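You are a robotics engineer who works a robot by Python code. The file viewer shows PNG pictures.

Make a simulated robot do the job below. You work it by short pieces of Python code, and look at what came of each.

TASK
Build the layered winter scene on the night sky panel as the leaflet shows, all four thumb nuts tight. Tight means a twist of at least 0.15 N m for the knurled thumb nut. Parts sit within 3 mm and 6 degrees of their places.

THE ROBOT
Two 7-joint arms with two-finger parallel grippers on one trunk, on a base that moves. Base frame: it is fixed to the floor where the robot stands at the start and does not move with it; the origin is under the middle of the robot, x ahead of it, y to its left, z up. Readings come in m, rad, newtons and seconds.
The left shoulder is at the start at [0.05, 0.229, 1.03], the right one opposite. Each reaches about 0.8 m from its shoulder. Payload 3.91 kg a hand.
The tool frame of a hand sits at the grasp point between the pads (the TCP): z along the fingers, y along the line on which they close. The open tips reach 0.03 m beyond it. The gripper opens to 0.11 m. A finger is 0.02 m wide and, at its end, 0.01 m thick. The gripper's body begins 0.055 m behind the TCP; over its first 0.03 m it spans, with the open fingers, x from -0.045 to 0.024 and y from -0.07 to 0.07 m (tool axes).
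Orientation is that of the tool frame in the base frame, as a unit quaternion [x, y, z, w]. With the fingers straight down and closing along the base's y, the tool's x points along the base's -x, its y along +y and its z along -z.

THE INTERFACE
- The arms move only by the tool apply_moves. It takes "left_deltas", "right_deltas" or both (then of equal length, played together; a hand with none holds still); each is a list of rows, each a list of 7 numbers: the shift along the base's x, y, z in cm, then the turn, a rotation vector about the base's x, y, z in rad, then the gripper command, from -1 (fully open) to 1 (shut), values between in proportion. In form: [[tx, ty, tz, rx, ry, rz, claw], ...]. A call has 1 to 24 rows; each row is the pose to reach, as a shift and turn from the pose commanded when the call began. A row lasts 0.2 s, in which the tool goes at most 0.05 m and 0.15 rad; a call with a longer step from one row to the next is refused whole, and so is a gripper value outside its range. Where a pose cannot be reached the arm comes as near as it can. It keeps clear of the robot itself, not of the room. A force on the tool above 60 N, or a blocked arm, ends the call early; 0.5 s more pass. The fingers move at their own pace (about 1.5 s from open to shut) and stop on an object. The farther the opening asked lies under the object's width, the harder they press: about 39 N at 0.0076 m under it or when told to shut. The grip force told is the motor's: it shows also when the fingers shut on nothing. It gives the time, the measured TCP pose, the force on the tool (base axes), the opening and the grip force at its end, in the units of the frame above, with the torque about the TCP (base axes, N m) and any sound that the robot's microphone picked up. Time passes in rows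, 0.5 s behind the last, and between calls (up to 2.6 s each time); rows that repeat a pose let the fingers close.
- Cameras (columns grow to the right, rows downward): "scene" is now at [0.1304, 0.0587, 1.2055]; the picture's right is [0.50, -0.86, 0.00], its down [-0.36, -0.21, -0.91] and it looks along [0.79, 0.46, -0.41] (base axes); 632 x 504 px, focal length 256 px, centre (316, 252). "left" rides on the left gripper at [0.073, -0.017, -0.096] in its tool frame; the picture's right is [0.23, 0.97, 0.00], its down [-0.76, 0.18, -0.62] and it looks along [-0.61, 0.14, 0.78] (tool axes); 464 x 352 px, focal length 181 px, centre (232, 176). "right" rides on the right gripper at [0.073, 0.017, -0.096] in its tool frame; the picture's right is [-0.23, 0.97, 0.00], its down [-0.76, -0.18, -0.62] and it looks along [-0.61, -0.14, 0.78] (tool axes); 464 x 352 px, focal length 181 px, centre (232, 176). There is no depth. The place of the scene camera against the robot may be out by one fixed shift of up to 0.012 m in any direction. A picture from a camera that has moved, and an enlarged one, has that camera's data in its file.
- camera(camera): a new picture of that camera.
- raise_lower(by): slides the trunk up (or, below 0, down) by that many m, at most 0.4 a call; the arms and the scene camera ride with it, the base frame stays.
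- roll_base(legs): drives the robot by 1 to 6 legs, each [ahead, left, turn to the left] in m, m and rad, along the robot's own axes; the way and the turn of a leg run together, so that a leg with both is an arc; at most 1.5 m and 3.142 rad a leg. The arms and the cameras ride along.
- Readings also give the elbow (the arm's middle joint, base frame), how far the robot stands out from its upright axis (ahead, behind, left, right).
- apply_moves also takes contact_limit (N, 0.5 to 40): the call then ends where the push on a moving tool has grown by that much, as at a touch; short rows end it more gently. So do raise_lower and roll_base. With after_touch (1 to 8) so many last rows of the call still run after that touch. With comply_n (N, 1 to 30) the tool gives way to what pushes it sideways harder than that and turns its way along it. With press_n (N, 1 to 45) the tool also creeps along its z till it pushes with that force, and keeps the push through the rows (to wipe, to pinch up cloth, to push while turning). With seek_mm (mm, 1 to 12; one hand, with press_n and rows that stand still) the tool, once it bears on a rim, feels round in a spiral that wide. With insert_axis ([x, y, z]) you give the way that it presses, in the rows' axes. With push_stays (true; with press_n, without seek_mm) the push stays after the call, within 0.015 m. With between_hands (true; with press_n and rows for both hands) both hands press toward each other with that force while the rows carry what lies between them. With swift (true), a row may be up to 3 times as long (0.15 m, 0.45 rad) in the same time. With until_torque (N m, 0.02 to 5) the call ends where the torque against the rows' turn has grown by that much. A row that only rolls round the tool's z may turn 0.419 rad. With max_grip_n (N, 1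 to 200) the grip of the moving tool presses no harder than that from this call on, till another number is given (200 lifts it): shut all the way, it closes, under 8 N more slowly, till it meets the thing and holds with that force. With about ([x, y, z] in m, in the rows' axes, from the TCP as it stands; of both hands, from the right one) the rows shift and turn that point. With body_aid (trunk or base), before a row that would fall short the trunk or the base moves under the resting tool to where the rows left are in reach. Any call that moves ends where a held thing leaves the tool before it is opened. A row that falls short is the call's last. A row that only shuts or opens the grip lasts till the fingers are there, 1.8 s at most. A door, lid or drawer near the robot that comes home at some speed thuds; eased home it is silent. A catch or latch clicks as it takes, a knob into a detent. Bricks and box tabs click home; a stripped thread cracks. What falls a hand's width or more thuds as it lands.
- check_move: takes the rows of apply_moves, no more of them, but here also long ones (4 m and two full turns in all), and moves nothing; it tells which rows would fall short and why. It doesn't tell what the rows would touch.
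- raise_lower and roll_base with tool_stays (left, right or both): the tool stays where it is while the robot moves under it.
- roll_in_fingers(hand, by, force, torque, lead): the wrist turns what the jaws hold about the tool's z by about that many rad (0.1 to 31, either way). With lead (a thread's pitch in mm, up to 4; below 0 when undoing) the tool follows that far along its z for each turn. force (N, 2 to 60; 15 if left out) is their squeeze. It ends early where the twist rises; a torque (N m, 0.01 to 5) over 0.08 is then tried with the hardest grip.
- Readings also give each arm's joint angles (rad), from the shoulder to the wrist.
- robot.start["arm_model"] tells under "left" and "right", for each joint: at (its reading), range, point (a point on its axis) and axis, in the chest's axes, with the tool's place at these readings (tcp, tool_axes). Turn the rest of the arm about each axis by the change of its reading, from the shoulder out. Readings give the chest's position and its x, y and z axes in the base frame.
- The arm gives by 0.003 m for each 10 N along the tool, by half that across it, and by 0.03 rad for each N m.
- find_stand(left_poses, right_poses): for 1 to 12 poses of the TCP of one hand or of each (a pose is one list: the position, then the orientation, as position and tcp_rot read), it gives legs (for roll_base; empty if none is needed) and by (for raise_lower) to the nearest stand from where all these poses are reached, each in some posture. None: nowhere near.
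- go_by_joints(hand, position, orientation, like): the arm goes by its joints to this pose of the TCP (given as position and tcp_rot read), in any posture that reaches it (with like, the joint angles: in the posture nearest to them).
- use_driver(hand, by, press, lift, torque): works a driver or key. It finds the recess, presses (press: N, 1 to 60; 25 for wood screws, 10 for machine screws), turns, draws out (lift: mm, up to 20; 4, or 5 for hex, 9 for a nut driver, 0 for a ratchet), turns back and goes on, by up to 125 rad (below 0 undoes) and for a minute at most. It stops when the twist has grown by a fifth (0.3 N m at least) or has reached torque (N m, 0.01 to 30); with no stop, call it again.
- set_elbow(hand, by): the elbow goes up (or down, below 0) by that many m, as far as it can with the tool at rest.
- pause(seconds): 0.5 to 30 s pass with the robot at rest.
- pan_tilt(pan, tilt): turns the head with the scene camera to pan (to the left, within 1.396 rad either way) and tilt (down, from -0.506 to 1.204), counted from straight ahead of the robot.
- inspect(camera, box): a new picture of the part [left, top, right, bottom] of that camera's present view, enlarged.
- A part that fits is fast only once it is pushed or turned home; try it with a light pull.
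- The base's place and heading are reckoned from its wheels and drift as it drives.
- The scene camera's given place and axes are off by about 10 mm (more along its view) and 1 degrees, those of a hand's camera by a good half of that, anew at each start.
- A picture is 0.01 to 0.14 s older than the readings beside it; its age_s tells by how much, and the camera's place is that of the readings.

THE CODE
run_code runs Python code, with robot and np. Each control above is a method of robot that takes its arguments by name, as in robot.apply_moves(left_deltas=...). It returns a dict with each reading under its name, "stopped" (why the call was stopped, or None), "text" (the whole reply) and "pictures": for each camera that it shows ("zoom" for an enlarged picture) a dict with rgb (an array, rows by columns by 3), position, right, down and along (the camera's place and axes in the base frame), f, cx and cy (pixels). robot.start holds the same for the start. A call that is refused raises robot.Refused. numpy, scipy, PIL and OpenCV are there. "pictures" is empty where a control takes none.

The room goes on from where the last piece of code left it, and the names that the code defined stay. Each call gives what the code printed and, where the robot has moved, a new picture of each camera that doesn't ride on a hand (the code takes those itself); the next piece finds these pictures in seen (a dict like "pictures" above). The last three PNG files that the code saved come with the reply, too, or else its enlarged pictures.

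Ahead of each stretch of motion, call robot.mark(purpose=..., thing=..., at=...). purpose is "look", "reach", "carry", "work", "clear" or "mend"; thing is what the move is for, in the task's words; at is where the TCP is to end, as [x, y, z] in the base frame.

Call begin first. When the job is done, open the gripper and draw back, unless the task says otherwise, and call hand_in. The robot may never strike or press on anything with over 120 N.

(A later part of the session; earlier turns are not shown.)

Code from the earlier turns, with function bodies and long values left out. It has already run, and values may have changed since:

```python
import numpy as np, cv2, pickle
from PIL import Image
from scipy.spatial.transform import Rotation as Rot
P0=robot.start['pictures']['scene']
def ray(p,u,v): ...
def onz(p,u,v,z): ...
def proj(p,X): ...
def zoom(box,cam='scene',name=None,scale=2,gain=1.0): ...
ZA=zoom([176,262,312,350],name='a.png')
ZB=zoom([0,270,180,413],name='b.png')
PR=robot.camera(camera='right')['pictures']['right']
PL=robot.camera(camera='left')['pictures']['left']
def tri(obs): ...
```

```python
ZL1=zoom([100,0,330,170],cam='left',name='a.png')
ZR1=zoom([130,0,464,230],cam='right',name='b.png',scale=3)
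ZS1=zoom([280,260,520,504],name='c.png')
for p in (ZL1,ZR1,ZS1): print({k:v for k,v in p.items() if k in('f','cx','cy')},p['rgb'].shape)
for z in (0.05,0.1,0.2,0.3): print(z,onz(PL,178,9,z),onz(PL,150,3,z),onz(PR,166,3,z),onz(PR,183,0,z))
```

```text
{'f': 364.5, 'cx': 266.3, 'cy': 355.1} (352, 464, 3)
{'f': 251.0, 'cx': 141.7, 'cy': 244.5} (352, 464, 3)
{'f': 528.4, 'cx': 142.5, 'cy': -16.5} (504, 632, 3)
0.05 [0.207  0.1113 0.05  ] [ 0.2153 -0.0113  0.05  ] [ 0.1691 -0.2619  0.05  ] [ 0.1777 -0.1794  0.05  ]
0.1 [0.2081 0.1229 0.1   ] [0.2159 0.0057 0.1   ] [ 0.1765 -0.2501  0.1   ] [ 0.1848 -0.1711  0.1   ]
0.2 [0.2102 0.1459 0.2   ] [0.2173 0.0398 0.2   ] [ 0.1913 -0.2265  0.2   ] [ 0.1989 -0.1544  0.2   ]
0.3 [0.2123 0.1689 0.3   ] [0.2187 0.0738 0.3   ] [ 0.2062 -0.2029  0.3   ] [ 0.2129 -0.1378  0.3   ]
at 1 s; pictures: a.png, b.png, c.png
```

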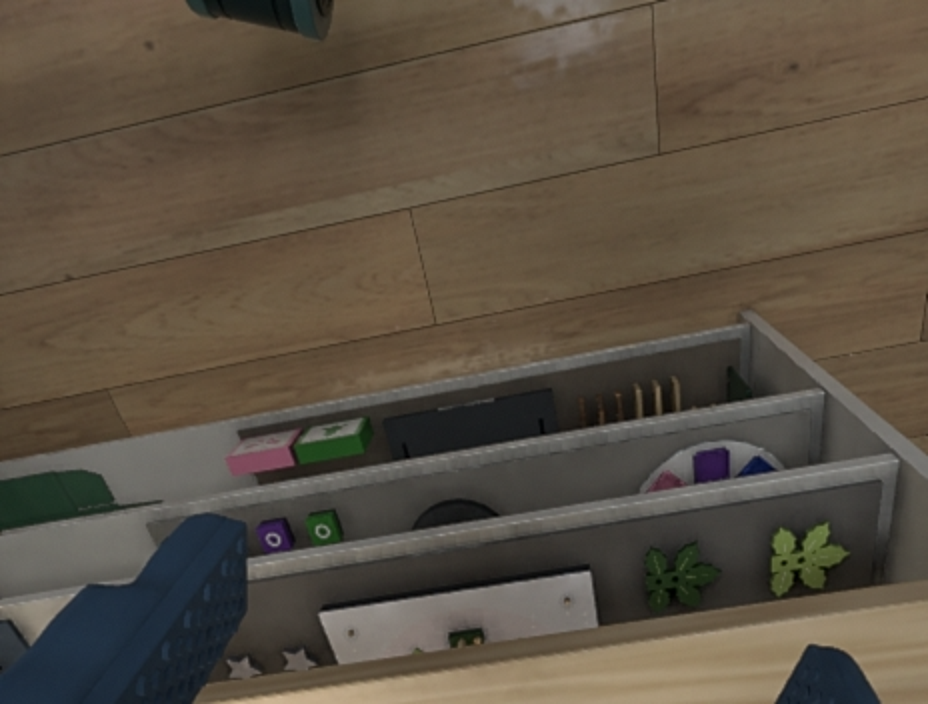

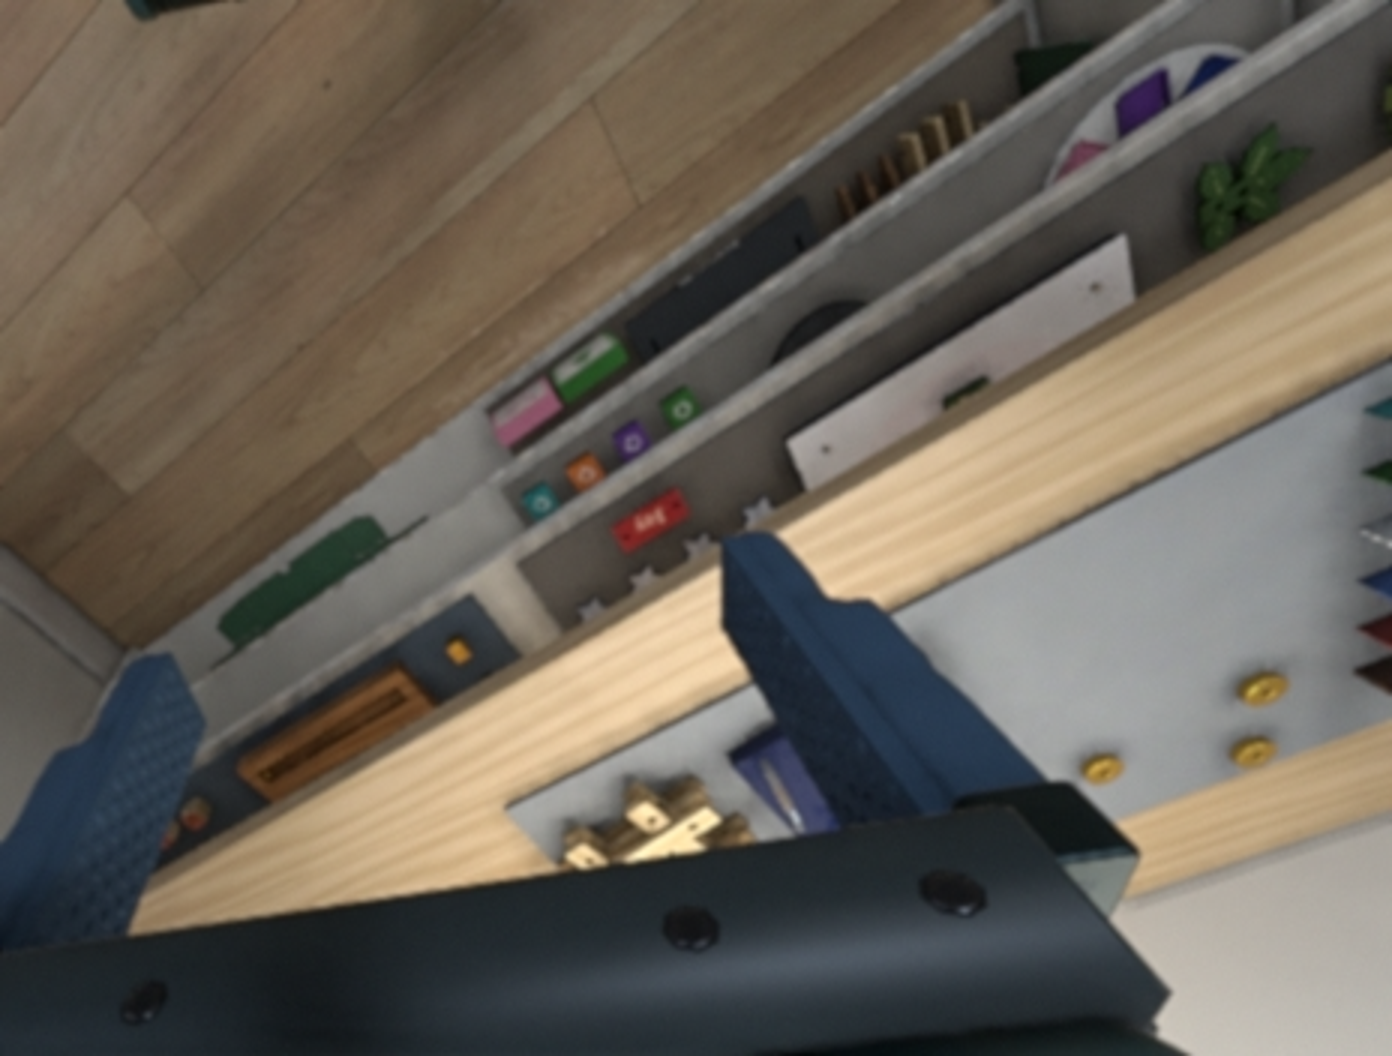

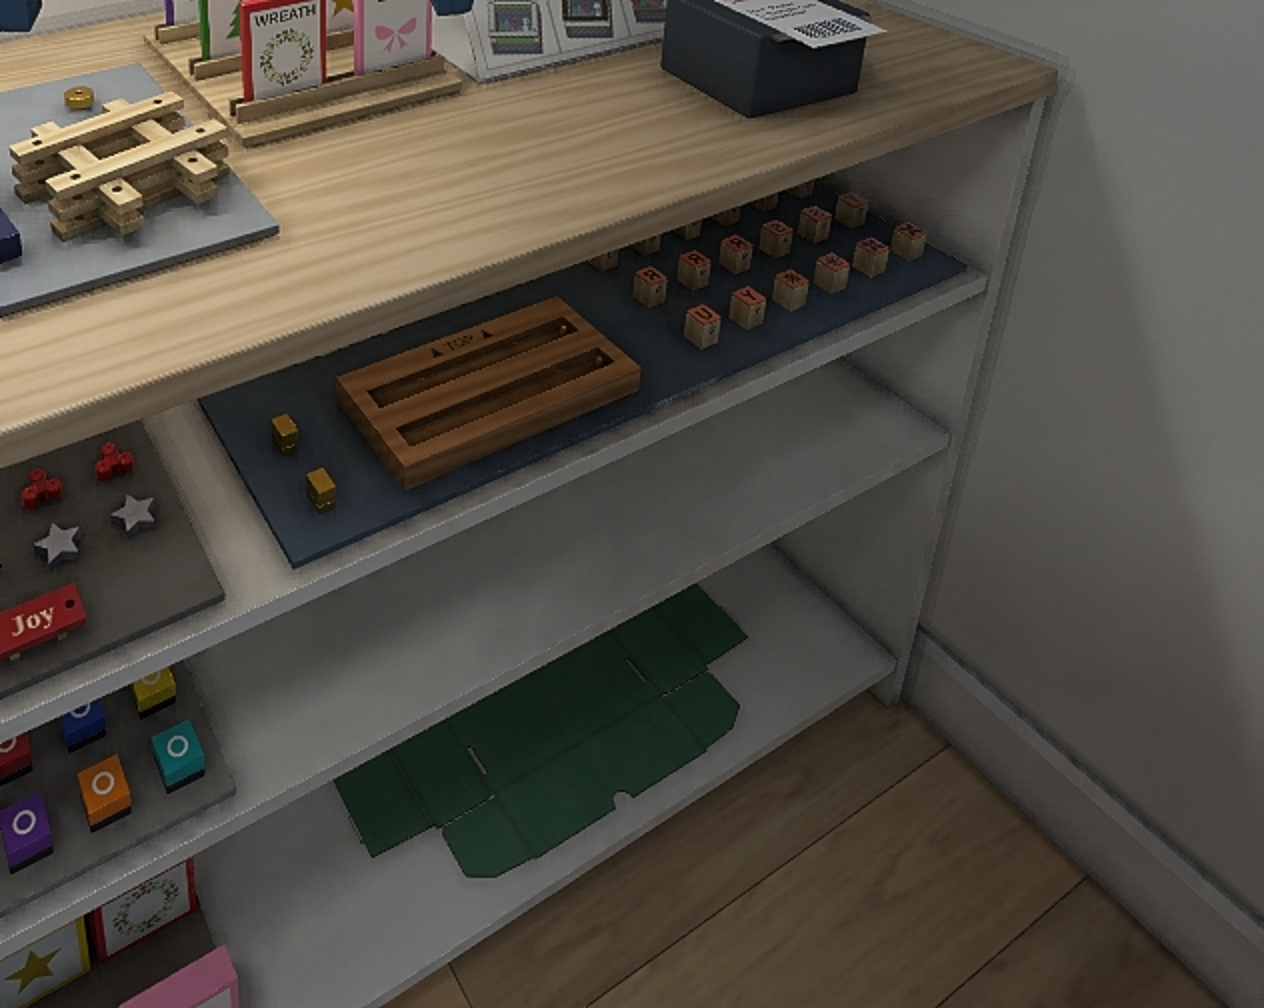

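```python
fl=onz(ZL1,747/2,312/2,0); fl2=onz(P0,207,487,0); fr=onz(ZS1,897/2,707/2,0)
print(fl,fl2,fr)
# plank lines direction in left cam
for a,b in [((0,156),(655,4)),((0,296),(928,98)),((0,410),(928,229))]:
    A=onz(ZL1,a[0]/2,a[1]/2,0);B=onz(ZL1,b[0]/2,b[1]/2,0);d=B-A;print(np.arctan2(-d[0],d[1]))
for z in (0.72,0.74,0.76,0.78):
    a=onz(P0,141,321,z);b=onz(ZS1,1056/2,70/2,z);c=onz(PL,369.5,143.5,z)
    d=a-b;h=np.arctan2(-d[0],d[1]);n=np.array([np.cos(h),np.sin(h),0])
    print(z,a,b,c,h,a@n,c@n,fl@n,fl2@n,fr@n)
AM=robot.start['arm_model']
def fk(hand,q):
    m=AM[hand];Rm=np.eye(3);t=np.zeros(3);pts=[];axs=[]
    for i in range(7):
        p=np.array(m['point'][i]);a=np.array(m['axis'][i]);a=a/np.linalg.norm(a)
        pts.append(Rm@p+t);axs.append(Rm@a)
        Ri=Rot.from_rotvec(a*(q[i]-m['at'][i])).as_matrix()
        t=t+Rm@(p-Ri@p);Rm=Rm@Ri
    return Rm@np.array(m['tcp'])+t,Rm@np.array(m['tool_axes']).T,np.array(pts),np.array(axs)
for h in('left','right'):
    p,Rm,pts,axs=fk(h,np.zeros(7));print(p,Rm,pts,axs,sep='\n')
```

```text
[0.3601 0.711  0.    ] [0.3651 0.6699 0.    ] [ 0.9544 -0.7503  0.    ]
0.39691203187184715
0.39937393802922955
0.3993400428860835
0.72 [0.3853 0.7885 0.72  ] [ 1.128  -0.8838  0.72  ] [0.3783 0.7892 0.72  ] 0.4179321615029627 0.6721721864550129 0.666091643049124 0.6177060540609662 0.6055289991390143 0.5677461779239729
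0.74 [0.3748 0.7585 0.74  ] [ 1.0883 -0.8483  0.74  ] [0.3717 0.7702 0.74  ] 0.4179114960095263 0.6503619923239978 0.6522431601319911 0.6176956455431184 0.6055194091011774 0.5677683540208895
0.76 [0.3643 0.7284 0.76  ] [ 1.0486 -0.8128  0.76  ] [0.365  0.7511 0.76  ] 0.41788907142820114 0.6285518464668236 0.6383943371001595 0.6176843507331047 0.6055090024477033 0.5677924175169556
0.78 [0.3538 0.6983 0.78  ] [ 1.009  -0.7773  0.78  ] [0.3583 0.7321 0.78  ] 0.41786465316904275 0.6067417553134219 0.6245451285752541 0.6176720513944565 0.6054976702349241 0.5678186200753365
[ 0.0501  0.229  -0.8   ]
[[-1.     -0.      0.0001]
 [-0.      1.     -0.0001]
 [-0.0001 -0.0001 -1.    ]]
[[ 0.05    0.1646  0.    ]
 [ 0.05    0.229   0.    ]
 [ 0.05    0.229  -0.093 ]
 [ 0.07    0.229  -0.31  ]
 [ 0.05    0.229  -0.4061]
 [ 0.0501  0.2291 -0.61  ]
 [ 0.0502  0.2291 -0.665 ]]
[[ 0.     -1.      0.    ]
 [ 1.      0.      0.    ]
 [-0.0001  0.0001  1.    ]
 [-0.0001 -1.      0.    ]
 [-0.      0.      1.    ]
 [-0.0001 -1.      0.0001]
 [-0.0001  0.0001  1.    ]]
[ 0.0501 -0.2291 -0.8   ]
[[-1.      0.0002  0.0002]
 [ 0.0002  1.     -0.0002]
 [-0.0002 -0.0002 -1.    ]]
[[ 0.05   -0.1646  0.    ]
 [ 0.05   -0.229   0.    ]
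 [ 0.05   -0.229  -0.093 ]
 [ 0.07   -0.2291 -0.3101]
 [ 0.0501 -0.229  -0.406 ]
 [ 0.05   -0.2291 -0.61  ]
 [ 0.0501 -0.2291 -0.665 ]]
[[ 0.     -1.      0.    ]
 [-1.      0.      0.    ]
 [-0.     -0.0001 -1.    ]
 [-0.     -1.      0.0002]
 [ 0.0001 -0.0001 -1.    ]
 [-0.0001 -1.      0.0001]
 [ 0.0002 -0.0002 -1.    ]]
at 1 s; pictures: none, as the robot has not moved
```

```python
robot.mark(purpose='look',thing='night sky panel and parts on the bench',at=[0.4163,0.0006,1.1358])
r=robot.pan_tilt(pan=0.0,tilt=0.80)
h=0.41;n=np.array([np.cos(h),np.sin(h),0]);l=np.array([-np.sin(h),np.cos(h),0])
def B(X): return np.array([X@n,X@l,X[2]])
zm=0.778
print('edge',B(onz(P0,141,321,zm-.008)),B(onz(ZS1,528,35,zm-.008)))
for nm,(u,v) in dict(teal=(501,772),green=(553,677),white=(597,588),blue=(636,514),red=(673,446),brown=(704,386)).items():
    print(nm,B(onz(ZB,u/2,v/2,zm)))
for (u,v) in [(1149,270),(853,358),(907,272)]: print('nut',B(onz(ZB,u/2,v/2,zm+.012)))
print('nut',B(onz(ZA,837/2,286/2,zm+.012)))
for u,v in [(161,488),(481,396),(626,606),(257,733)]: print('post',B(onz(ZA,u/2,v/2,zm+.018)))
for u,v in [(744,398),(1015,305),(830,473),(1111,371)]: print('sp',B(onz(ZA,u/2,v/2,zm+.042)))
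```

```text
edge [0.6136 0.5111 0.77  ] [ 0.6266 -1.1392  0.77  ]
teal [0.7295 0.2117 0.778 ]
green [0.7702 0.2102 0.778 ]
white [0.8142 0.2101 0.778 ]
blue [0.8549 0.2091 0.778 ]
red [0.8965 0.2078 0.778 ]
brown [0.9375 0.207  0.778 ]
nut [0.9318 0.0502 0.79  ]
nut [0.9117 0.1516 0.79  ]
nut [0.9761 0.1428 0.79  ]
nut [ 0.9593 -0.2732  0.79  ]
post [ 0.9048 -0.0312  0.796 ]
post [ 0.9207 -0.1344  0.796 ]
post [ 0.7698 -0.1539  0.796 ]
post [ 0.7541 -0.0497  0.796 ]
sp [ 0.8354 -0.2081  0.82  ]
sp [ 0.8581 -0.3111  0.82  ]
sp [ 0.777  -0.2205  0.82  ]
sp [ 0.7982 -0.3236  0.82  ]
at 3 s; pictures: scene
```

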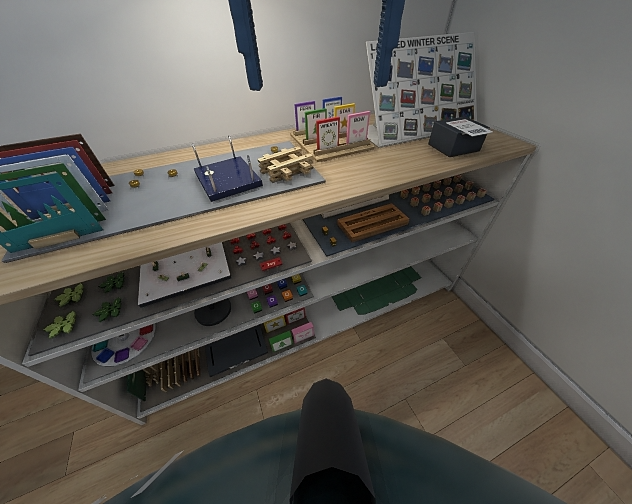

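```python
P2=seen['scene']
a=onz(P2,141,425,0);b=onz(P2,451,292,0);d=a-b;hh=np.arctan2(-d[0],d[1]);print(a,b,hh,a@[np.cos(hh),np.sin(hh),0])
from scipy.optimize import least_squares
def ik(hand,p,Rm,q0,chest=np.array([0,0,1.029]),elb=None,w=1e-3):
    rg=np.array(AM[hand]['range'])
    def f(q):
        pp,RR,pts,_=fk(hand,q)
        e=[pp+chest-p,0.2*Rot.from_matrix(RR@Rm.T).as_rotvec(),w*(q-q0)]
        return np.concatenate(e)
    s=least_squares(f,np.clip(q0,rg[:,0]+1e-3,rg[:,1]-1e-3),bounds=(rg[:,0],rg[:,1]))
    return s.x,np.linalg.norm(s.fun[:6]),fk(hand,s.x)[2][3]+chest
def toolR(Rv,Uv,al):
    Rv=np.array(Rv,float);Uv=np.array(Uv,float)
    z=-Uv*np.cos(al)+Rv*np.sin(al);x=Rv*np.cos(al)+Uv*np.sin(al)
    return np.stack([x,np.cross(z,x),z],1)
def path(poses,p0,R0,g=0):
    return [[*((np.array(p)-p0)*100),*Rot.from_matrix(Rm@R0.T).as_rotvec(),g] for p,Rm in poses]
pL=np.array(r['left_position']);RL=Rot.from_quat(r['left_tcp_rot']).as_matrix()
al=np.radians(30);ps=0.15
Rrack=toolR([0,-1,0],[0,0,1],al);Rpl=toolR([np.cos(ps),np.sin(ps),0],[-np.sin(ps),np.cos(ps),0],al)
q=np.array(r['left_joint angles'])
poses=[([0.53,0.33,1.0],Rrack),([0.53,0.33,0.94],Rrack),([0.53,0.33,0.99],Rrack),([0.53,0.14,1.0],Rrack),([0.505,0.03,0.92],Rpl),([0.505,0.03,0.86],Rpl),([0.41,0.33,1.0],Rrack),([0.41,0.33,0.94],Rrack),([0.57,0.33,0.94],Rrack),([0.57,0.33,0.99],Rrack)]
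for p,Rm in poses:
    q,e,el=ik('left',np.array(p),Rm,q);print(p,q,round(e,4),el)
c=robot.check_move(left_deltas=path(poses,pL,RL));print(c)
```

```text
[0.3379 0.6709 0.    ] [ 0.9562 -0.7444  0.    ] 0.4118889243798207 0.5782376547999418
[0.53, 0.33, 1.0] [-0.757   2.4487  0.4471  1.1362  2.8623 -1.4293  1.5266] 0.0 [0.2307 0.4204 1.194 ]
[0.53, 0.33, 0.94] [-0.8343  2.412   0.4378  1.2145  2.8403 -1.2964  1.4843] 0.0 [0.2375 0.4294 1.1746]
[0.53, 0.33, 0.99] [-0.7684  2.4401  0.4476  1.1525  2.8554 -1.4065  1.5217] 0.0 [0.2314 0.4225 1.1908]
[0.53, 0.14, 1.0] [-0.9112  2.5656  0.9221  1.365   2.6179 -1.2029  2.0367] 0.0 [0.2697 0.3845 1.1841]
[0.505, 0.03, 0.92] [-1.1519  2.2174  0.9435  2.2242  2.8623  0.3436  3.002 ] 0.1341 [0.2372 0.4667 1.0995]
[0.505, 0.03, 0.86] [-1.1519  2.2461  0.8518  2.2103  2.8623  0.3286  3.002 ] 0.1479 [0.2431 0.4616 1.1006]
[0.41, 0.33, 1.0] [-0.6107  1.9068  0.8248  1.7052  2.3538 -1.5098  1.9698] 0.0 [0.1276 0.5169 1.1163]
[0.41, 0.33, 0.94] [-0.6943  1.8569  0.7697  1.7729  2.2847 -1.3851  1.9217] 0.0 [0.1255 0.5225 1.0973]
[0.57, 0.33, 0.94] [-1.1413  2.3825  0.9454  0.9511  2.5301 -1.4717  1.605 ] 0.0 [0.2695 0.4307 1.1167]
[0.57, 0.33, 0.99] [-1.0759  2.4206  0.958   0.8746  2.5429 -1.5791  1.631 ] 0.0 [0.2699 0.4214 1.1346]
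{'stopped': None, 'text': 'left hand would fall short: row 5, 6, 7 (row 5: joint 1, 2 at its end (1 is at the shoulder); short by 0.121 m and 3.63 rad; another posture of the arm reaches the last pose; with body_aid the robot looks for a place from which the rows are in reach)', 'left hand would fall short': 'row 5, 6, 7 (row 5: joint 1, 2 at its end (1 is at the shoulder); short by 0.121 m and 3.63 rad; another posture of the arm reaches the last pose; with body_aid the robot looks for a place from which the rows are in reach)', 'pictures': {}}
at 3 s; pictures: scene
```

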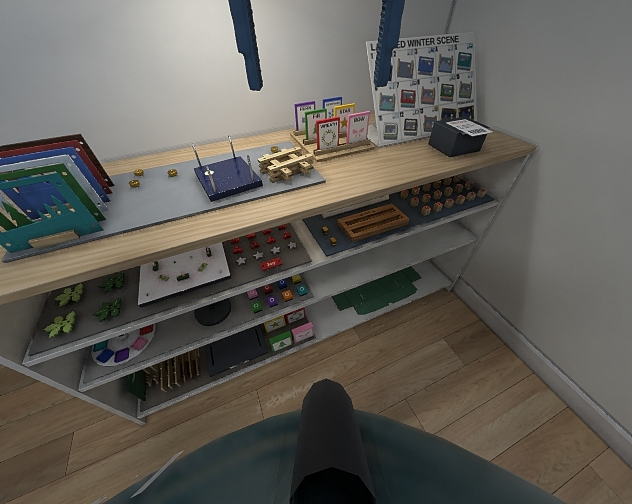

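```python
rng=np.random.default_rng(0)
def allik(hand,p,Rm,N=40,chest=np.array([0,0,1.029])):
    rg=np.array(AM[hand]['range']);out=[]
    for i in range(N):
        q0=rng.uniform(rg[:,0],rg[:,1]);q,e,el=ik(hand,np.array(p),Rm,q0,chest=chest,w=1e-4)
        if e<1e-3: out.append((q,el,np.min(np.minimum(q-rg[:,0],rg[:,1]-q))))
    return out
import time;t=time.time()
for nm,p,Rm in [('rack',[0.53,0.33,0.94],Rrack),('place',[0.505,0.03,0.86],Rpl)]:
    print(nm)
    o=allik('left',p,Rm);o.sort(key=lambda a:(a[0][5]>0,a[1][2]))
    for q,el,m in o: print(q.round(2),el.round(2),round(m,2))
print(time.time()-t)
```

```text
rack
[ 1.16  0.76 -0.5   1.21  1.51 -2.01  1.96] [0.27 0.43 0.95] 0.0
[ 1.16  0.76 -0.5   1.21  1.51 -2.01  1.96] [0.27 0.43 0.95] 0.0
[ 1.16  0.76 -0.5   1.21  1.51 -2.01  1.96] [0.27 0.43 0.95] 0.0
[ 1.31  0.88 -0.83  1.21  1.73 -1.85  1.95] [0.26 0.46 0.99] 0.16
[ 1.52  0.96 -1.23  1.21  1.95 -1.69  1.91] [0.24 0.47 1.03] 0.31
[ 1.67  0.98 -1.48  1.21  2.07 -1.61  1.87] [0.24 0.48 1.05] 0.39
[ 1.91  0.96 -1.88  1.21  2.27 -1.5   1.79] [0.23 0.47 1.09] 0.51
[ 1.81 -0.21  1.7   1.21 -1.51 -2.01  0.65] [0.35 0.18 1.1 ] 0.0
[-1.15  2.2   1.12  1.21  2.35 -1.46  1.75] [0.23 0.47 1.1 ] 0.0
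[ 1.83 -0.2   1.74  1.21 -1.54 -1.98  0.65] [0.35 0.19 1.1 ] 0.02
[ 1.96 -0.17  1.96  1.21 -1.73 -1.85  0.66] [0.34 0.2  1.14] 0.16
[ 2.23  0.04  2.5   1.21 -2.23 -1.52  0.8 ] [0.3  0.25 1.21] 0.07
[ 1.17  0.76 -0.5   1.21 -1.63  2.01 -1.19] [0.27 0.43 0.95] 0.0
[ 1.37  0.91 -0.96  1.21 -1.33  1.79 -1.21] [0.25 0.46 1.  ] 0.21
[ 1.46  0.94 -1.12  1.21 -1.25  1.73 -1.22] [0.25 0.47 1.02] 0.27
[ 1.56  0.97 -1.3   1.21 -1.16  1.67 -1.25] [0.24 0.47 1.03] 0.34
[ 1.67  0.98 -1.48  1.21 -1.07  1.61 -1.28] [0.24 0.47 1.05] 0.39
[ 1.81 -0.21  1.7   1.21  1.63  2.01 -2.49] [0.35 0.18 1.1 ] 0.0
[ 1.81 -0.21  1.7   1.21  1.63  2.01 -2.49] [0.35 0.18 1.1 ] 0.0
[ 1.81 -0.21  1.7   1.21  1.63  2.01 -2.49] [0.35 0.18 1.1 ] 0.0
[-1.14  2.2   1.11  1.21 -0.79  1.46 -1.39] [0.23 0.47 1.1 ] 0.01
[-1.14  2.2   1.11  1.21 -0.79  1.46 -1.39] [0.23 0.47 1.1 ] 0.01
[ 2.26  0.79 -2.57  1.21 -0.42  1.32 -1.59] [0.23 0.44 1.16] 0.0
[-0.81  2.45  0.36  1.21 -0.23  1.29 -1.7 ] [0.24 0.42 1.18] 0.12
[ 2.13 -0.06  2.28  1.21  1.12  1.65 -2.42] [0.32 0.23 1.18] 0.28
[-0.79  2.52  0.24  1.21 -0.11  1.27 -1.77] [0.24 0.41 1.19] 0.05
[ 2.26  0.08  2.57  1.21  0.84  1.48 -2.31] [0.3  0.27 1.21] 0.0
[ 2.26  0.08  2.57  1.21  0.84  1.48 -2.31] [0.3  0.27 1.21] 0.0
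place
[ 0.15 -0.15 -0.06  1.93  1.04 -0.99 -2.51] [0.12 0.18 0.73] 0.25
[ 0.53  0.64 -0.85  1.93  0.78 -0.2  -1.52] [0.19 0.4  0.81] 0.58
[ 0.57  0.67 -0.9   1.93  0.65 -0.17 -1.36] [0.2  0.41 0.82] 0.58
[ 0.58  0.67 -0.9   1.93  0.62 -0.17 -1.33] [0.2  0.41 0.82] 0.58
[ 0.62  0.7  -0.96  1.93  0.43 -0.15 -1.11] [0.2  0.42 0.83] 0.58
[ 0.66  0.72 -1.01  1.93  0.2  -0.14 -0.86] [0.21 0.42 0.84] 0.58
[ 0.67  0.72 -1.03  1.93  0.09 -0.13 -0.73] [0.21 0.42 0.84] 0.58
[ 0.7   0.73 -1.07  1.93 -0.06 -0.13 -0.57] [0.21 0.42 0.85] 0.58
[ 0.72  0.74 -1.09  1.93 -0.16 -0.13 -0.45] [0.22 0.43 0.85] 0.58
[ 0.79  0.77 -1.18  1.93 -0.52 -0.16 -0.05] [0.22 0.43 0.87] 0.58
[ 0.88  0.79 -1.3   1.93 -0.79 -0.2   0.27] [0.23 0.44 0.89] 0.58
[ 0.94  0.8  -1.36  1.93 -0.88 -0.23  0.4 ] [0.24 0.44 0.9 ] 0.58
[ 0.99  0.81 -1.43  1.93 -0.96 -0.26  0.5 ] [0.24 0.44 0.91] 0.58
[ 1.01  0.81 -1.45  1.93 -0.97 -0.27  0.52] [0.24 0.44 0.91] 0.58
[ 1.03  0.81 -1.48  1.93 -0.99 -0.28  0.55] [0.25 0.44 0.91] 0.58
[ 1.3   0.79 -1.82  1.93 -1.12 -0.46  0.83] [0.27 0.44 0.96] 0.58
[ 1.31  0.79 -1.82  1.93 -1.12 -0.46  0.83] [0.27 0.44 0.96] 0.58
[ 1.86  0.46 -2.57  1.93 -1.05 -0.97  1.23] [0.33 0.36 1.09] 0.0
[ 0.16 -0.4   0.13  1.93 -2.21  1.21  0.47] [0.12 0.11 0.75] 0.0
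[ 0.31  0.41 -0.51  1.93 -2.02  0.46  1.05] [0.16 0.34 0.76] 0.58
[ 0.64  0.71 -0.99  1.93 -2.84  0.14  2.17] [0.21 0.42 0.84] 0.03
[ 0.74  0.75 -1.12  1.93  2.86  0.14  2.82] [0.22 0.43 0.86] 0.0
[ 0.74  0.75 -1.12  1.93  2.86  0.14  2.82] [0.22 0.43 0.86] 0.0
[ 0.74  0.75 -1.12  1.93  2.86  0.14  2.82] [0.22 0.43 0.86] 0.0
[ 0.74  0.75 -1.12  1.93  2.85  0.14  2.84] [0.22 0.43 0.86] 0.01
[ 0.77  0.76 -1.16  1.93  2.71  0.15  3.  ] [0.22 0.43 0.86] 0.01
[ 0.77  0.76 -1.16  1.93  2.7   0.15  3.  ] [0.22 0.43 0.86] 0.0
[ 0.77  0.76 -1.16  1.93  2.7   0.15  3.  ] [0.22 0.43 0.86] 0.0
[ 1.55  0.72 -2.12  1.93  2.02  0.64 -2.15] [0.29 0.42 1.01] 0.44
7.9064013957977295
at 3 s; pictures: none, as the robot has not moved
```

```python
from scipy.spatial.transform import Slerp
CH=np.array([0,0,1.079])
al=np.radians(40)
Rrack=toolR([0,-1,0],[0,0,1],al);Rpl=toolR([np.cos(ps),np.sin(ps),0],[-np.sin(ps),np.cos(ps),0],al)
q=np.array([1.56,0.97,-1.3,1.21,-1.16,1.67,-1.25])
q,e,el=ik('left',np.array([0.50,0.33,1.06]),Rrack,q,chest=CH);print('ready',q,e,el);qready=q.copy()
for p in ([0.535,0.31,0.94],[0.535,0.31,1.08]):
    q,e,el=ik('left',np.array(p),Rrack,q,chest=CH);print(p,q.round(2),round(e,4),el)
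sl=Slerp([0,1],Rot.from_matrix([Rrack,Rpl]))
for s in np.linspace(0,1,13):
    p=(1-s)*np.array([0.535,0.31,1.08])+s*np.array([0.51,0.0,0.92])
    q,e,el=ik('left',p,sl(s).as_matrix(),q,chest=CH);print(p,q.round(2),round(e,4),el)
print('right')
def down(yaw): # tool x along the given heading, fingers down
    x=np.array([np.cos(yaw),np.sin(yaw),0]);z=np.array([0,0,-1.]);return np.stack([x,np.cross(z,x),z],1)
q=np.array(r['right_joint angles'])
for p,yaw in [([0.45,-0.1,1.1],np.pi*.8),([0.47,-0.26,0.95],np.pi/2+.2),([0.47,-0.26,0.84],np.pi/2+.2),([0.44,-0.09,0.92],np.pi/2+.15),([0.59,-0.07,0.92],np.pi/2+.15),([0.59,-0.07,0.83],np.pi/2+.15),([0.5,-0.26,0.85],np.pi+.2)]:
    q,e,el=ik('right',np.array(p),down(yaw),q,chest=CH);print(p,q.round(2),round(e,4),el)
```

```text
ready [ 1.6202  1.0392 -1.2143  1.2504 -0.9824  1.7447 -1.1754] 9.970239385591484e-07 [0.2228 0.4867 1.0945]
[0.535, 0.31, 0.94] [ 1.41  0.97 -1.28  1.2  -1.03  1.53 -1.34] 0.0 [0.239  0.4743 1.0538]
[0.535, 0.31, 1.08] [ 1.69  0.89 -1.24  1.06 -1.01  1.78 -1.19] 0.0 [0.2586 0.4571 1.1098]
[0.535 0.31  1.08 ] [ 1.69  0.89 -1.24  1.06 -1.01  1.78 -1.19] 0.0 [0.2586 0.4571 1.1098]
[0.5329 0.2842 1.0667] [ 1.62  0.92 -1.22  1.16 -0.92  1.66 -1.02] 0.0 [0.2526 0.464  1.0948]
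[0.5308 0.2583 1.0533] [ 1.54  0.95 -1.22  1.26 -0.84  1.52 -0.87] 0.0 [0.245  0.4709 1.0804]
[0.5288 0.2325 1.04  ] [ 1.47  0.99 -1.22  1.37 -0.77  1.35 -0.73] 0.0 [0.2367 0.4771 1.0671]
[0.5267 0.2067 1.0267] [ 1.4   1.01 -1.22  1.47 -0.71  1.17 -0.62] 0.0 [0.2286 0.482  1.0549]
[0.5246 0.1808 1.0133] [ 1.33  1.03 -1.23  1.58 -0.66  0.98 -0.51] 0.0 [0.2219 0.4853 1.0435]
[0.5225 0.155  1.    ] [ 1.26  1.04 -1.25  1.67 -0.62  0.77 -0.42] 0.0 [0.2177 0.4864 1.0326]
[0.5204 0.1292 0.9867] [ 1.21  1.03 -1.27  1.77 -0.59  0.56 -0.33] 0.0 [0.2168 0.4847 1.0215]
[0.5183 0.1033 0.9733] [ 1.15  1.   -1.3   1.84 -0.56  0.34 -0.26] 0.0 [0.2199 0.4797 1.0096]
[0.5162 0.0775 0.96  ] [ 1.11  0.95 -1.33  1.91 -0.52  0.11 -0.21] 0.0 [0.227  0.4702 0.9953]
[0.5142 0.0517 0.9467] [ 1.04  0.88 -1.34  1.95 -0.49 -0.11 -0.18] 0.0 [0.2362 0.4548 0.9746]
[0.5121 0.0258 0.9333] [ 0.95  0.78 -1.32  1.98 -0.47 -0.31 -0.14] 0.0 [0.2445 0.4323 0.9473]
[0.51 0.   0.92] [ 0.87  0.65 -1.29  1.97 -0.48 -0.5  -0.1 ] 0.0 [0.25   0.4024 0.9164]
right
[0.45, -0.1, 1.1] [ 1.98  0.46 -1.47  1.52 -1.2   1.87 -1.38] 0.0 [ 0.3116 -0.3496  1.1954]
[0.47, -0.26, 0.95] [ 1.77  0.92 -1.65  1.73 -1.44  1.63 -0.96] 0.0 [ 0.2499 -0.4636  1.1182]
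[0.47, -0.26, 0.84] [ 1.58  0.92 -1.74  1.74 -1.59  1.41 -0.95] 0.0 [ 0.2539 -0.4634  1.078 ]
[0.44, -0.09, 0.92] [ 1.72  0.53 -1.66  1.78 -1.45  1.53 -0.48] 0.0 [ 0.3252 -0.3677  1.1184]
[0.59, -0.07, 0.92] [ 1.67  0.17 -1.66  0.92 -1.45  1.57 -0.97] 0.0 [ 0.3578 -0.2609  1.1073]
[0.59, -0.07, 0.83] [ 1.53  0.16 -1.71  0.91 -1.51  1.43 -0.97] 0.0 [ 0.3589 -0.2576  1.0621]
[0.5, -0.26, 0.85] [ 1.6   0.85 -1.73  1.6  -1.56  1.43 -2.59] 0.0 [ 0.2697 -0.4487  1.0813]
at 3 s; pictures: none, as the robot has not moved
```

```python
LOG=[]
def short(r):
    ks=['stopped','time_s','left_position','left_tcp_rot','left_contact_force','left_opening','left_finger_force','left_joint angles','left_elbow','right_position','right_tcp_rot','right_contact_force','right_opening','right_finger_force','right_joint angles','right_elbow','robot x, y, heading','chest position','stands out']
    for k in ks:
        if k in r: print(k,r[k])
robot.mark(purpose='reach',thing='scene panels in the rack',at=[0.50,0.33,1.06])
r=robot.raise_lower(by=0.05)
r=robot.go_by_joints(hand='left',position=[0.50,0.33,1.06],orientation=Rot.from_matrix(Rrack).as_quat().tolist(),like=qready.tolist())
print(r['text'])
```

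```text
time_s: 9.0
left_position: [0.5003, 0.3307, 1.0601]
left_tcp_rot: [-0.665, 0.665, -0.241, -0.242]
left_contact_force: [0.2, -0.2, -1.1]
left_wrist_torque: [0.01, 0.02, 0.02]
left_opening: 0.11
left_finger_force: 0.1
left_joint angles: [1.58, 1.03, -1.15, 1.25, -1.011, 1.765, -1.164]
left_elbow: [0.2281, 0.4859, 1.0865]
right_position: [0.4174, -0.0001, 1.1861]
right_tcp_rot: [0.0, 1.0, 0.0, 0.0]
right_contact_force: [-0.4, -0.5, 0.9]
right_wrist_torque: [0.01, -0.04, 0.02]
right_opening: 0.1101
right_finger_force: 0.1
right_joint angles: [2.098, 0.126, -1.326, 1.215, -1.145, 2.012, -1.888]
right_elbow: [0.3139, -0.2478, 1.2402]
trunk travel left (down, up): [-0.3, 0.203]
robot x, y, heading: [-0.0027, -0.0024, -0.001]
stands out: [0.57, 0.295, 0.55, 0.316]
chest position: [0.0003, -0.0, 1.0795]
chest axes: [[1.0, 0.0, 0.0], [0.0, 1.0, 0.0001], [0.0, -0.0001, 1.0]]
head pan, tilt: [0.0, 0.799]
at 9 s; pictures: scene
```

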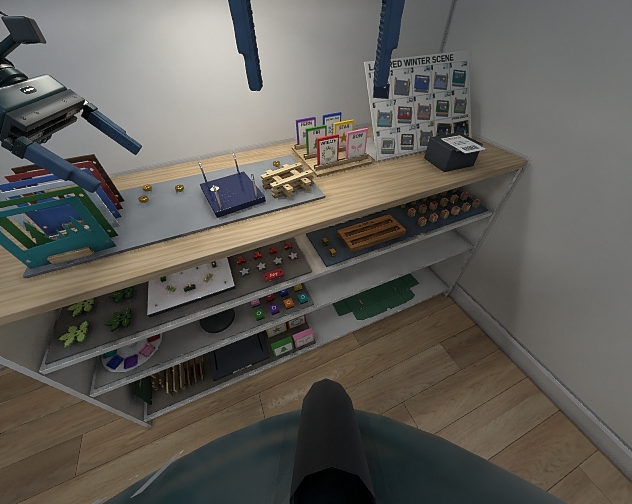

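```python
P3=seen['scene']
PL2=robot.camera(camera='left')['pictures']['left']
print({k:v for k,v in PL2.items() if k!='rgb'})
Image.fromarray(PL2['rgb']).resize((1392,1056),Image.BICUBIC).save('a.png')
Z3=zoom([0,140,150,280],name='b.png')
print({k:v for k,v in Z3.items() if k!='rgb'})
```

```text
{'position': array([0.5177, 0.3378, 1.1806]), 'right': array([-0.9739, -0.1743,  0.1451]), 'down': array([-0.1777,  0.984 , -0.0112]), 'along': array([-0.1408, -0.0366, -0.9893]), 'f': 180.7, 'cx': 232.0, 'cy': 176.0, 'age_s': 0.02}
{'position': array([ 0.129, -0.   ,  1.215]), 'right': array([ 0.0004, -1.    , -0.0001]), 'down': array([-0.7163, -0.0002, -0.6978]), 'along': array([ 0.6978,  0.0004, -0.7163]), 'f': 920.9, 'cx': 1137.6, 'cy': 403.2, 'age_s': 0.036}
at 9 s; pictures: a.png, b.png
```

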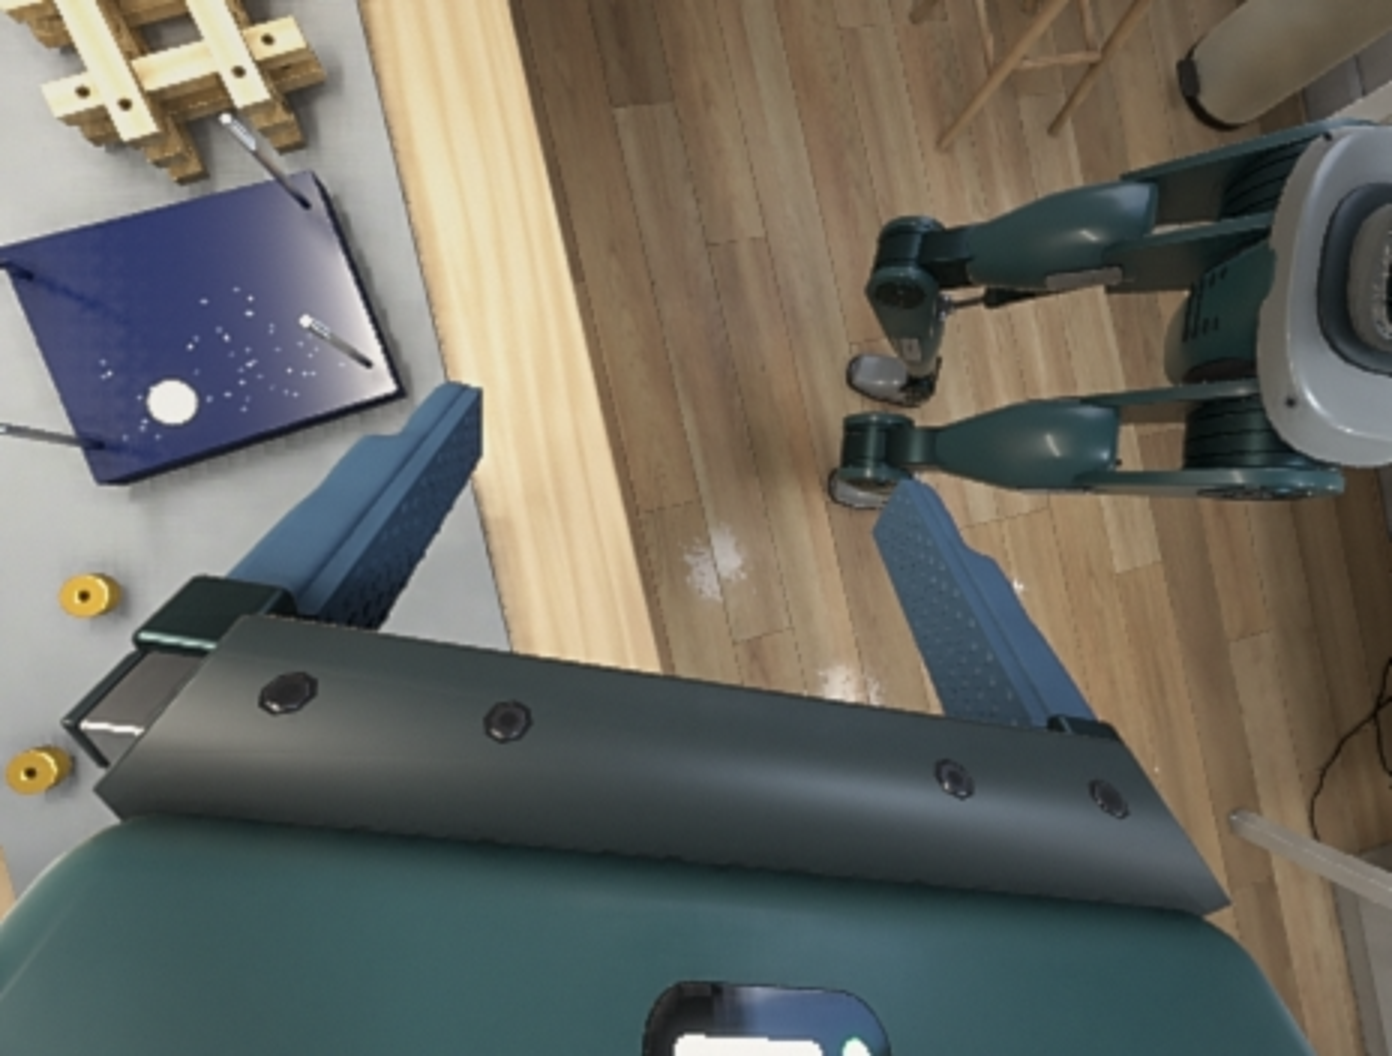

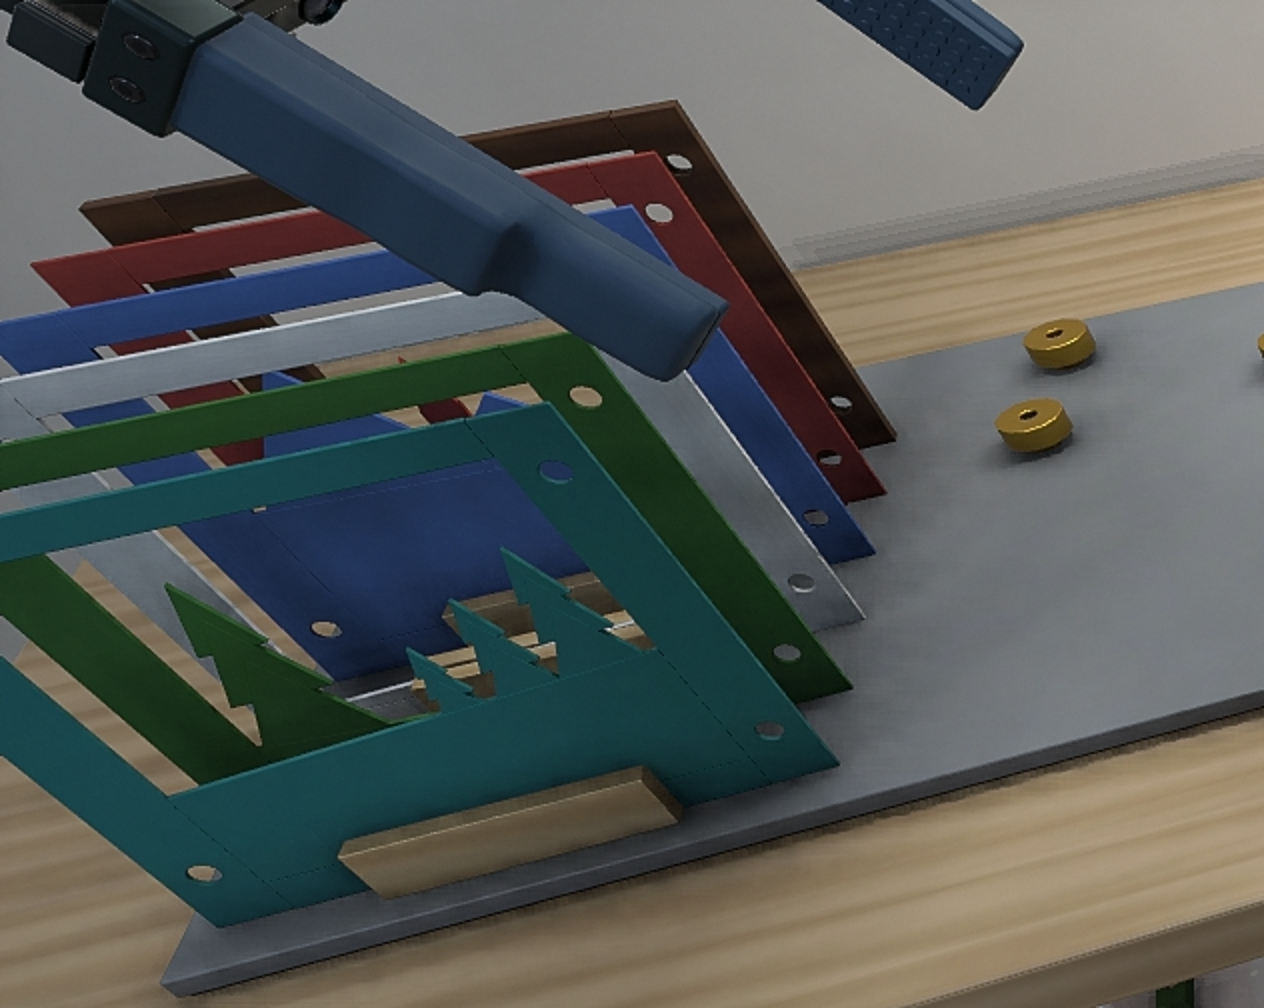

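```python
print('nut',tri([(PL2,84/3,596/3),(ZB,1147/2,270/2)]),tri([(PL2,84/3,596/3),(PR,394.5,184.5)]))
print('nut',tri([(PL2,31/3,772/3),(Z3,1029/2,414/2)]),tri([(PL2,31/3,772/3),(PR,432.5,165)]))
for a,b in [((369,364),(257,733)),((306,204),(626,606)),((96,446),(161,488)),((306,321),(215,512)),((226,119),(598,402)),((398,393),(187,779))]:
    print(tri([(PL2,a[0]/3,a[1]/3),(ZA,b[0]/2,b[1]/2)]))
print('knee',tri([(PL2,848/3,420/3),(PL,150,3)]),tri([(PL2,842/3,470/3),(PL,178,9)]),tri([(PL2,868/3,290/3),(PR,183,0)]))
for z in (0.77,0.78,0.79):
    a=onz(PL2,510/3,2/3,z);b=onz(PL2,660/3,670/3,z);d=b-a;hh=np.arctan2(-d[0],d[1]);print(z,a,b,hh,a@[np.cos(hh),np.sin(hh),0])
print('toes',onz(PL2,847/3,375/3,0.02),onz(PL2,828/3,487/3,0.02))
```

```text
nut (array([0.8506, 0.434 , 0.7761]), [0.0053, 0.0053]) (array([0.8226, 0.4297, 0.806 ]), [0.0009, 0.0009])
nut (array([0.8948, 0.5931, 0.7127]), [0.0135, 0.0135]) (array([0.8147, 0.5431, 0.7884]), [0.0227, 0.0227])
(array([0.6983, 0.2534, 0.8016]), [0.0047, 0.0047])
(array([0.7505, 0.1629, 0.8048]), [0.0026, 0.0026])
(array([0.8497, 0.3385, 0.7889]), [0.003, 0.003])
(array([0.6995, 0.2534, 0.871 ]), [0.0038, 0.0038])
(array([0.7507, 0.163 , 0.8742]), [0.001, 0.001])
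(array([0.6792, 0.2667, 0.8006]), [0.0065, 0.0065])
knee (array([0.2203, 0.1182, 0.4359]), [0.0018, 0.0018]) (array([0.2146, 0.1935, 0.4295]), [0.0051, 0.0051]) (array([ 0.2123, -0.1169,  0.3796]), [0.0141, 0.0141])
0.77 [ 0.6638 -0.0342  0.77  ] [0.4674 0.4332 0.77  ] 0.39770010941199385 0.5987142981715001
0.78 [ 0.6602 -0.0251  0.78  ] [0.4686 0.4309 0.78  ] 0.39770010941199374 0.5989434986790377
0.79 [ 0.6567 -0.0161  0.79  ] [0.4699 0.4285 0.79  ] 0.39770010941199385 0.5991726991865755
toes [ 0.0735 -0.1075  0.02  ] [0.0739 0.1509 0.02  ]
at 9 s; pictures: none, as the robot has not moved
```

```python
robot.mark(purpose='reach',thing='spacers and night sky panel on the bench',at=[0.68,0.28,1.186])
r=robot.roll_base(legs=[[0,0,0.398],[0.322,-0.01,0]])
print(r['text'])
```

```text
time_s: 16.9
left_position: [0.6096, 0.615, 1.0594]
left_tcp_rot: [0.784, -0.516, 0.287, 0.189]
left_contact_force: [0.2, 0.1, 0.1]
left_wrist_torque: [0.01, -0.02, -0.01]
left_opening: 0.11
left_finger_force: 0.1
left_joint angles: [1.578, 1.031, -1.148, 1.251, -1.011, 1.763, -1.166]
left_elbow: [0.2974, 0.6475, 1.0884]
right_position: [0.6636, 0.2787, 1.1854]
right_tcp_rot: [-0.202, 0.979, 0.0, 0.001]
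right_contact_force: [0.1, 0.2, 0.1]
right_wrist_torque: [-0.01, -0.01, -0.01]
right_opening: 0.1101
right_finger_force: 0.1
right_joint angles: [2.098, 0.126, -1.326, 1.215, -1.145, 2.012, -1.888]
right_elbow: [0.667, 0.0118, 1.2407]
trunk travel left (down, up): [-0.3, 0.203]
robot x, y, heading: [0.2813, 0.1139, 0.403]
stands out: [0.57, 0.295, 0.551, 0.316]
chest position: [0.2797, 0.1133, 1.0795]
chest axes: [[0.9188, 0.3947, 0.0], [-0.3947, 0.9188, 0.0], [0.0, 0.0, 1.0]]
head pan, tilt: [0.0, 0.798]
stops so far: 1
stopped in leg 2: the robot was blocked (the scanner: something stands in the base's way); the commanded pose is now the measured one
at 17 s; pictures: scene
```

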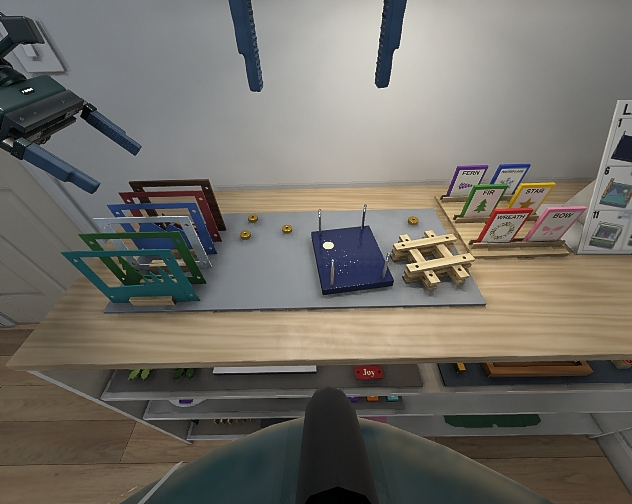

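```python
ca=np.array(r['chest axes']);HW=np.arctan2(ca[0][1],ca[0][0]);OW=np.array([r['chest position'][0],r['chest position'][1],0.0])
RW=Rot.from_euler('z',HW).as_matrix()
def W(X): return (np.asarray(X,float)-OW)@RW
def Wd(d): return np.asarray(d,float)@RW
def toB(X): return np.asarray(X,float)@RW.T+OW
def toBd(d): return np.asarray(d,float)@RW.T
def cw(p,cam):
    q=dict(p);q['position']=W(p['position'])
    M=np.stack([Wd(p['right']),Wd(p['down']),Wd(p['along'])],1);U,_,V=np.linalg.svd(M);M=U@V
    q['right'],q['down'],q['along']=M[:,0],M[:,1],M[:,2];q['cam']=cam
    return q
def snap(cam): return cw(robot.camera(camera=cam)['pictures'][cam],cam)
def zw(box,cam='scene',name=None,scale=2,gain=1.0): return cw(zoom(box,cam,name,scale,gain),cam)
def show(p,name,scale=2,gain=1.0,pts=None,crop=None):
    a=np.clip(p['rgb'].astype(float)*gain,0,255).astype(np.uint8);x0=y0=0
    if crop is not None:
        x0,y0,x1,y1=[int(c) for c in crop];x0=max(x0,0);y0=max(y0,0);a=a[y0:y1,x0:x1]
    a=cv2.resize(a,None,fx=scale,fy=scale,interpolation=cv2.INTER_CUBIC)
    if pts is not None:
        for u,v in np.asarray(pts).reshape(-1,2):
            cv2.drawMarker(a,(int(round((u-x0)*scale-.5)),int(round((v-y0)*scale-.5))),(255,0,0),cv2.MARKER_CROSS,9,1)
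    if name: Image.fromarray(a).save(name)
    return a
LAST=r
S0=snap('scene');print({k:v for k,v in S0.items() if k!='rgb'})
SB=zw([296,200,412,298],name='a.png');SC=zw([382,210,488,294],name='b.png');SR=zw([56,172,236,316],name='c.png')
for p in (SB,SC,SR): print(p['f'],p['cx'],p['cy'],p['rgb'].shape)
```

```text
{'position': array([0.13  , 0.0003, 1.215 ]), 'right': array([ 0.0005, -1.    ,  0.    ]), 'down': array([-0.7163, -0.0004, -0.6978]), 'along': array([ 0.6978,  0.0003, -0.7163]), 'f': 255.8, 'cx': 316.0, 'cy': 252.0, 'age_s': 0.036, 'cam': 'scene'}
1315.5 120.6 267.4 (504, 632, 3)
1525.1 -393.5 252.0 (504, 632, 3)
895.3 911.0 280.0 (504, 632, 3)
at 17 s; pictures: a.png, b.png, c.png
```

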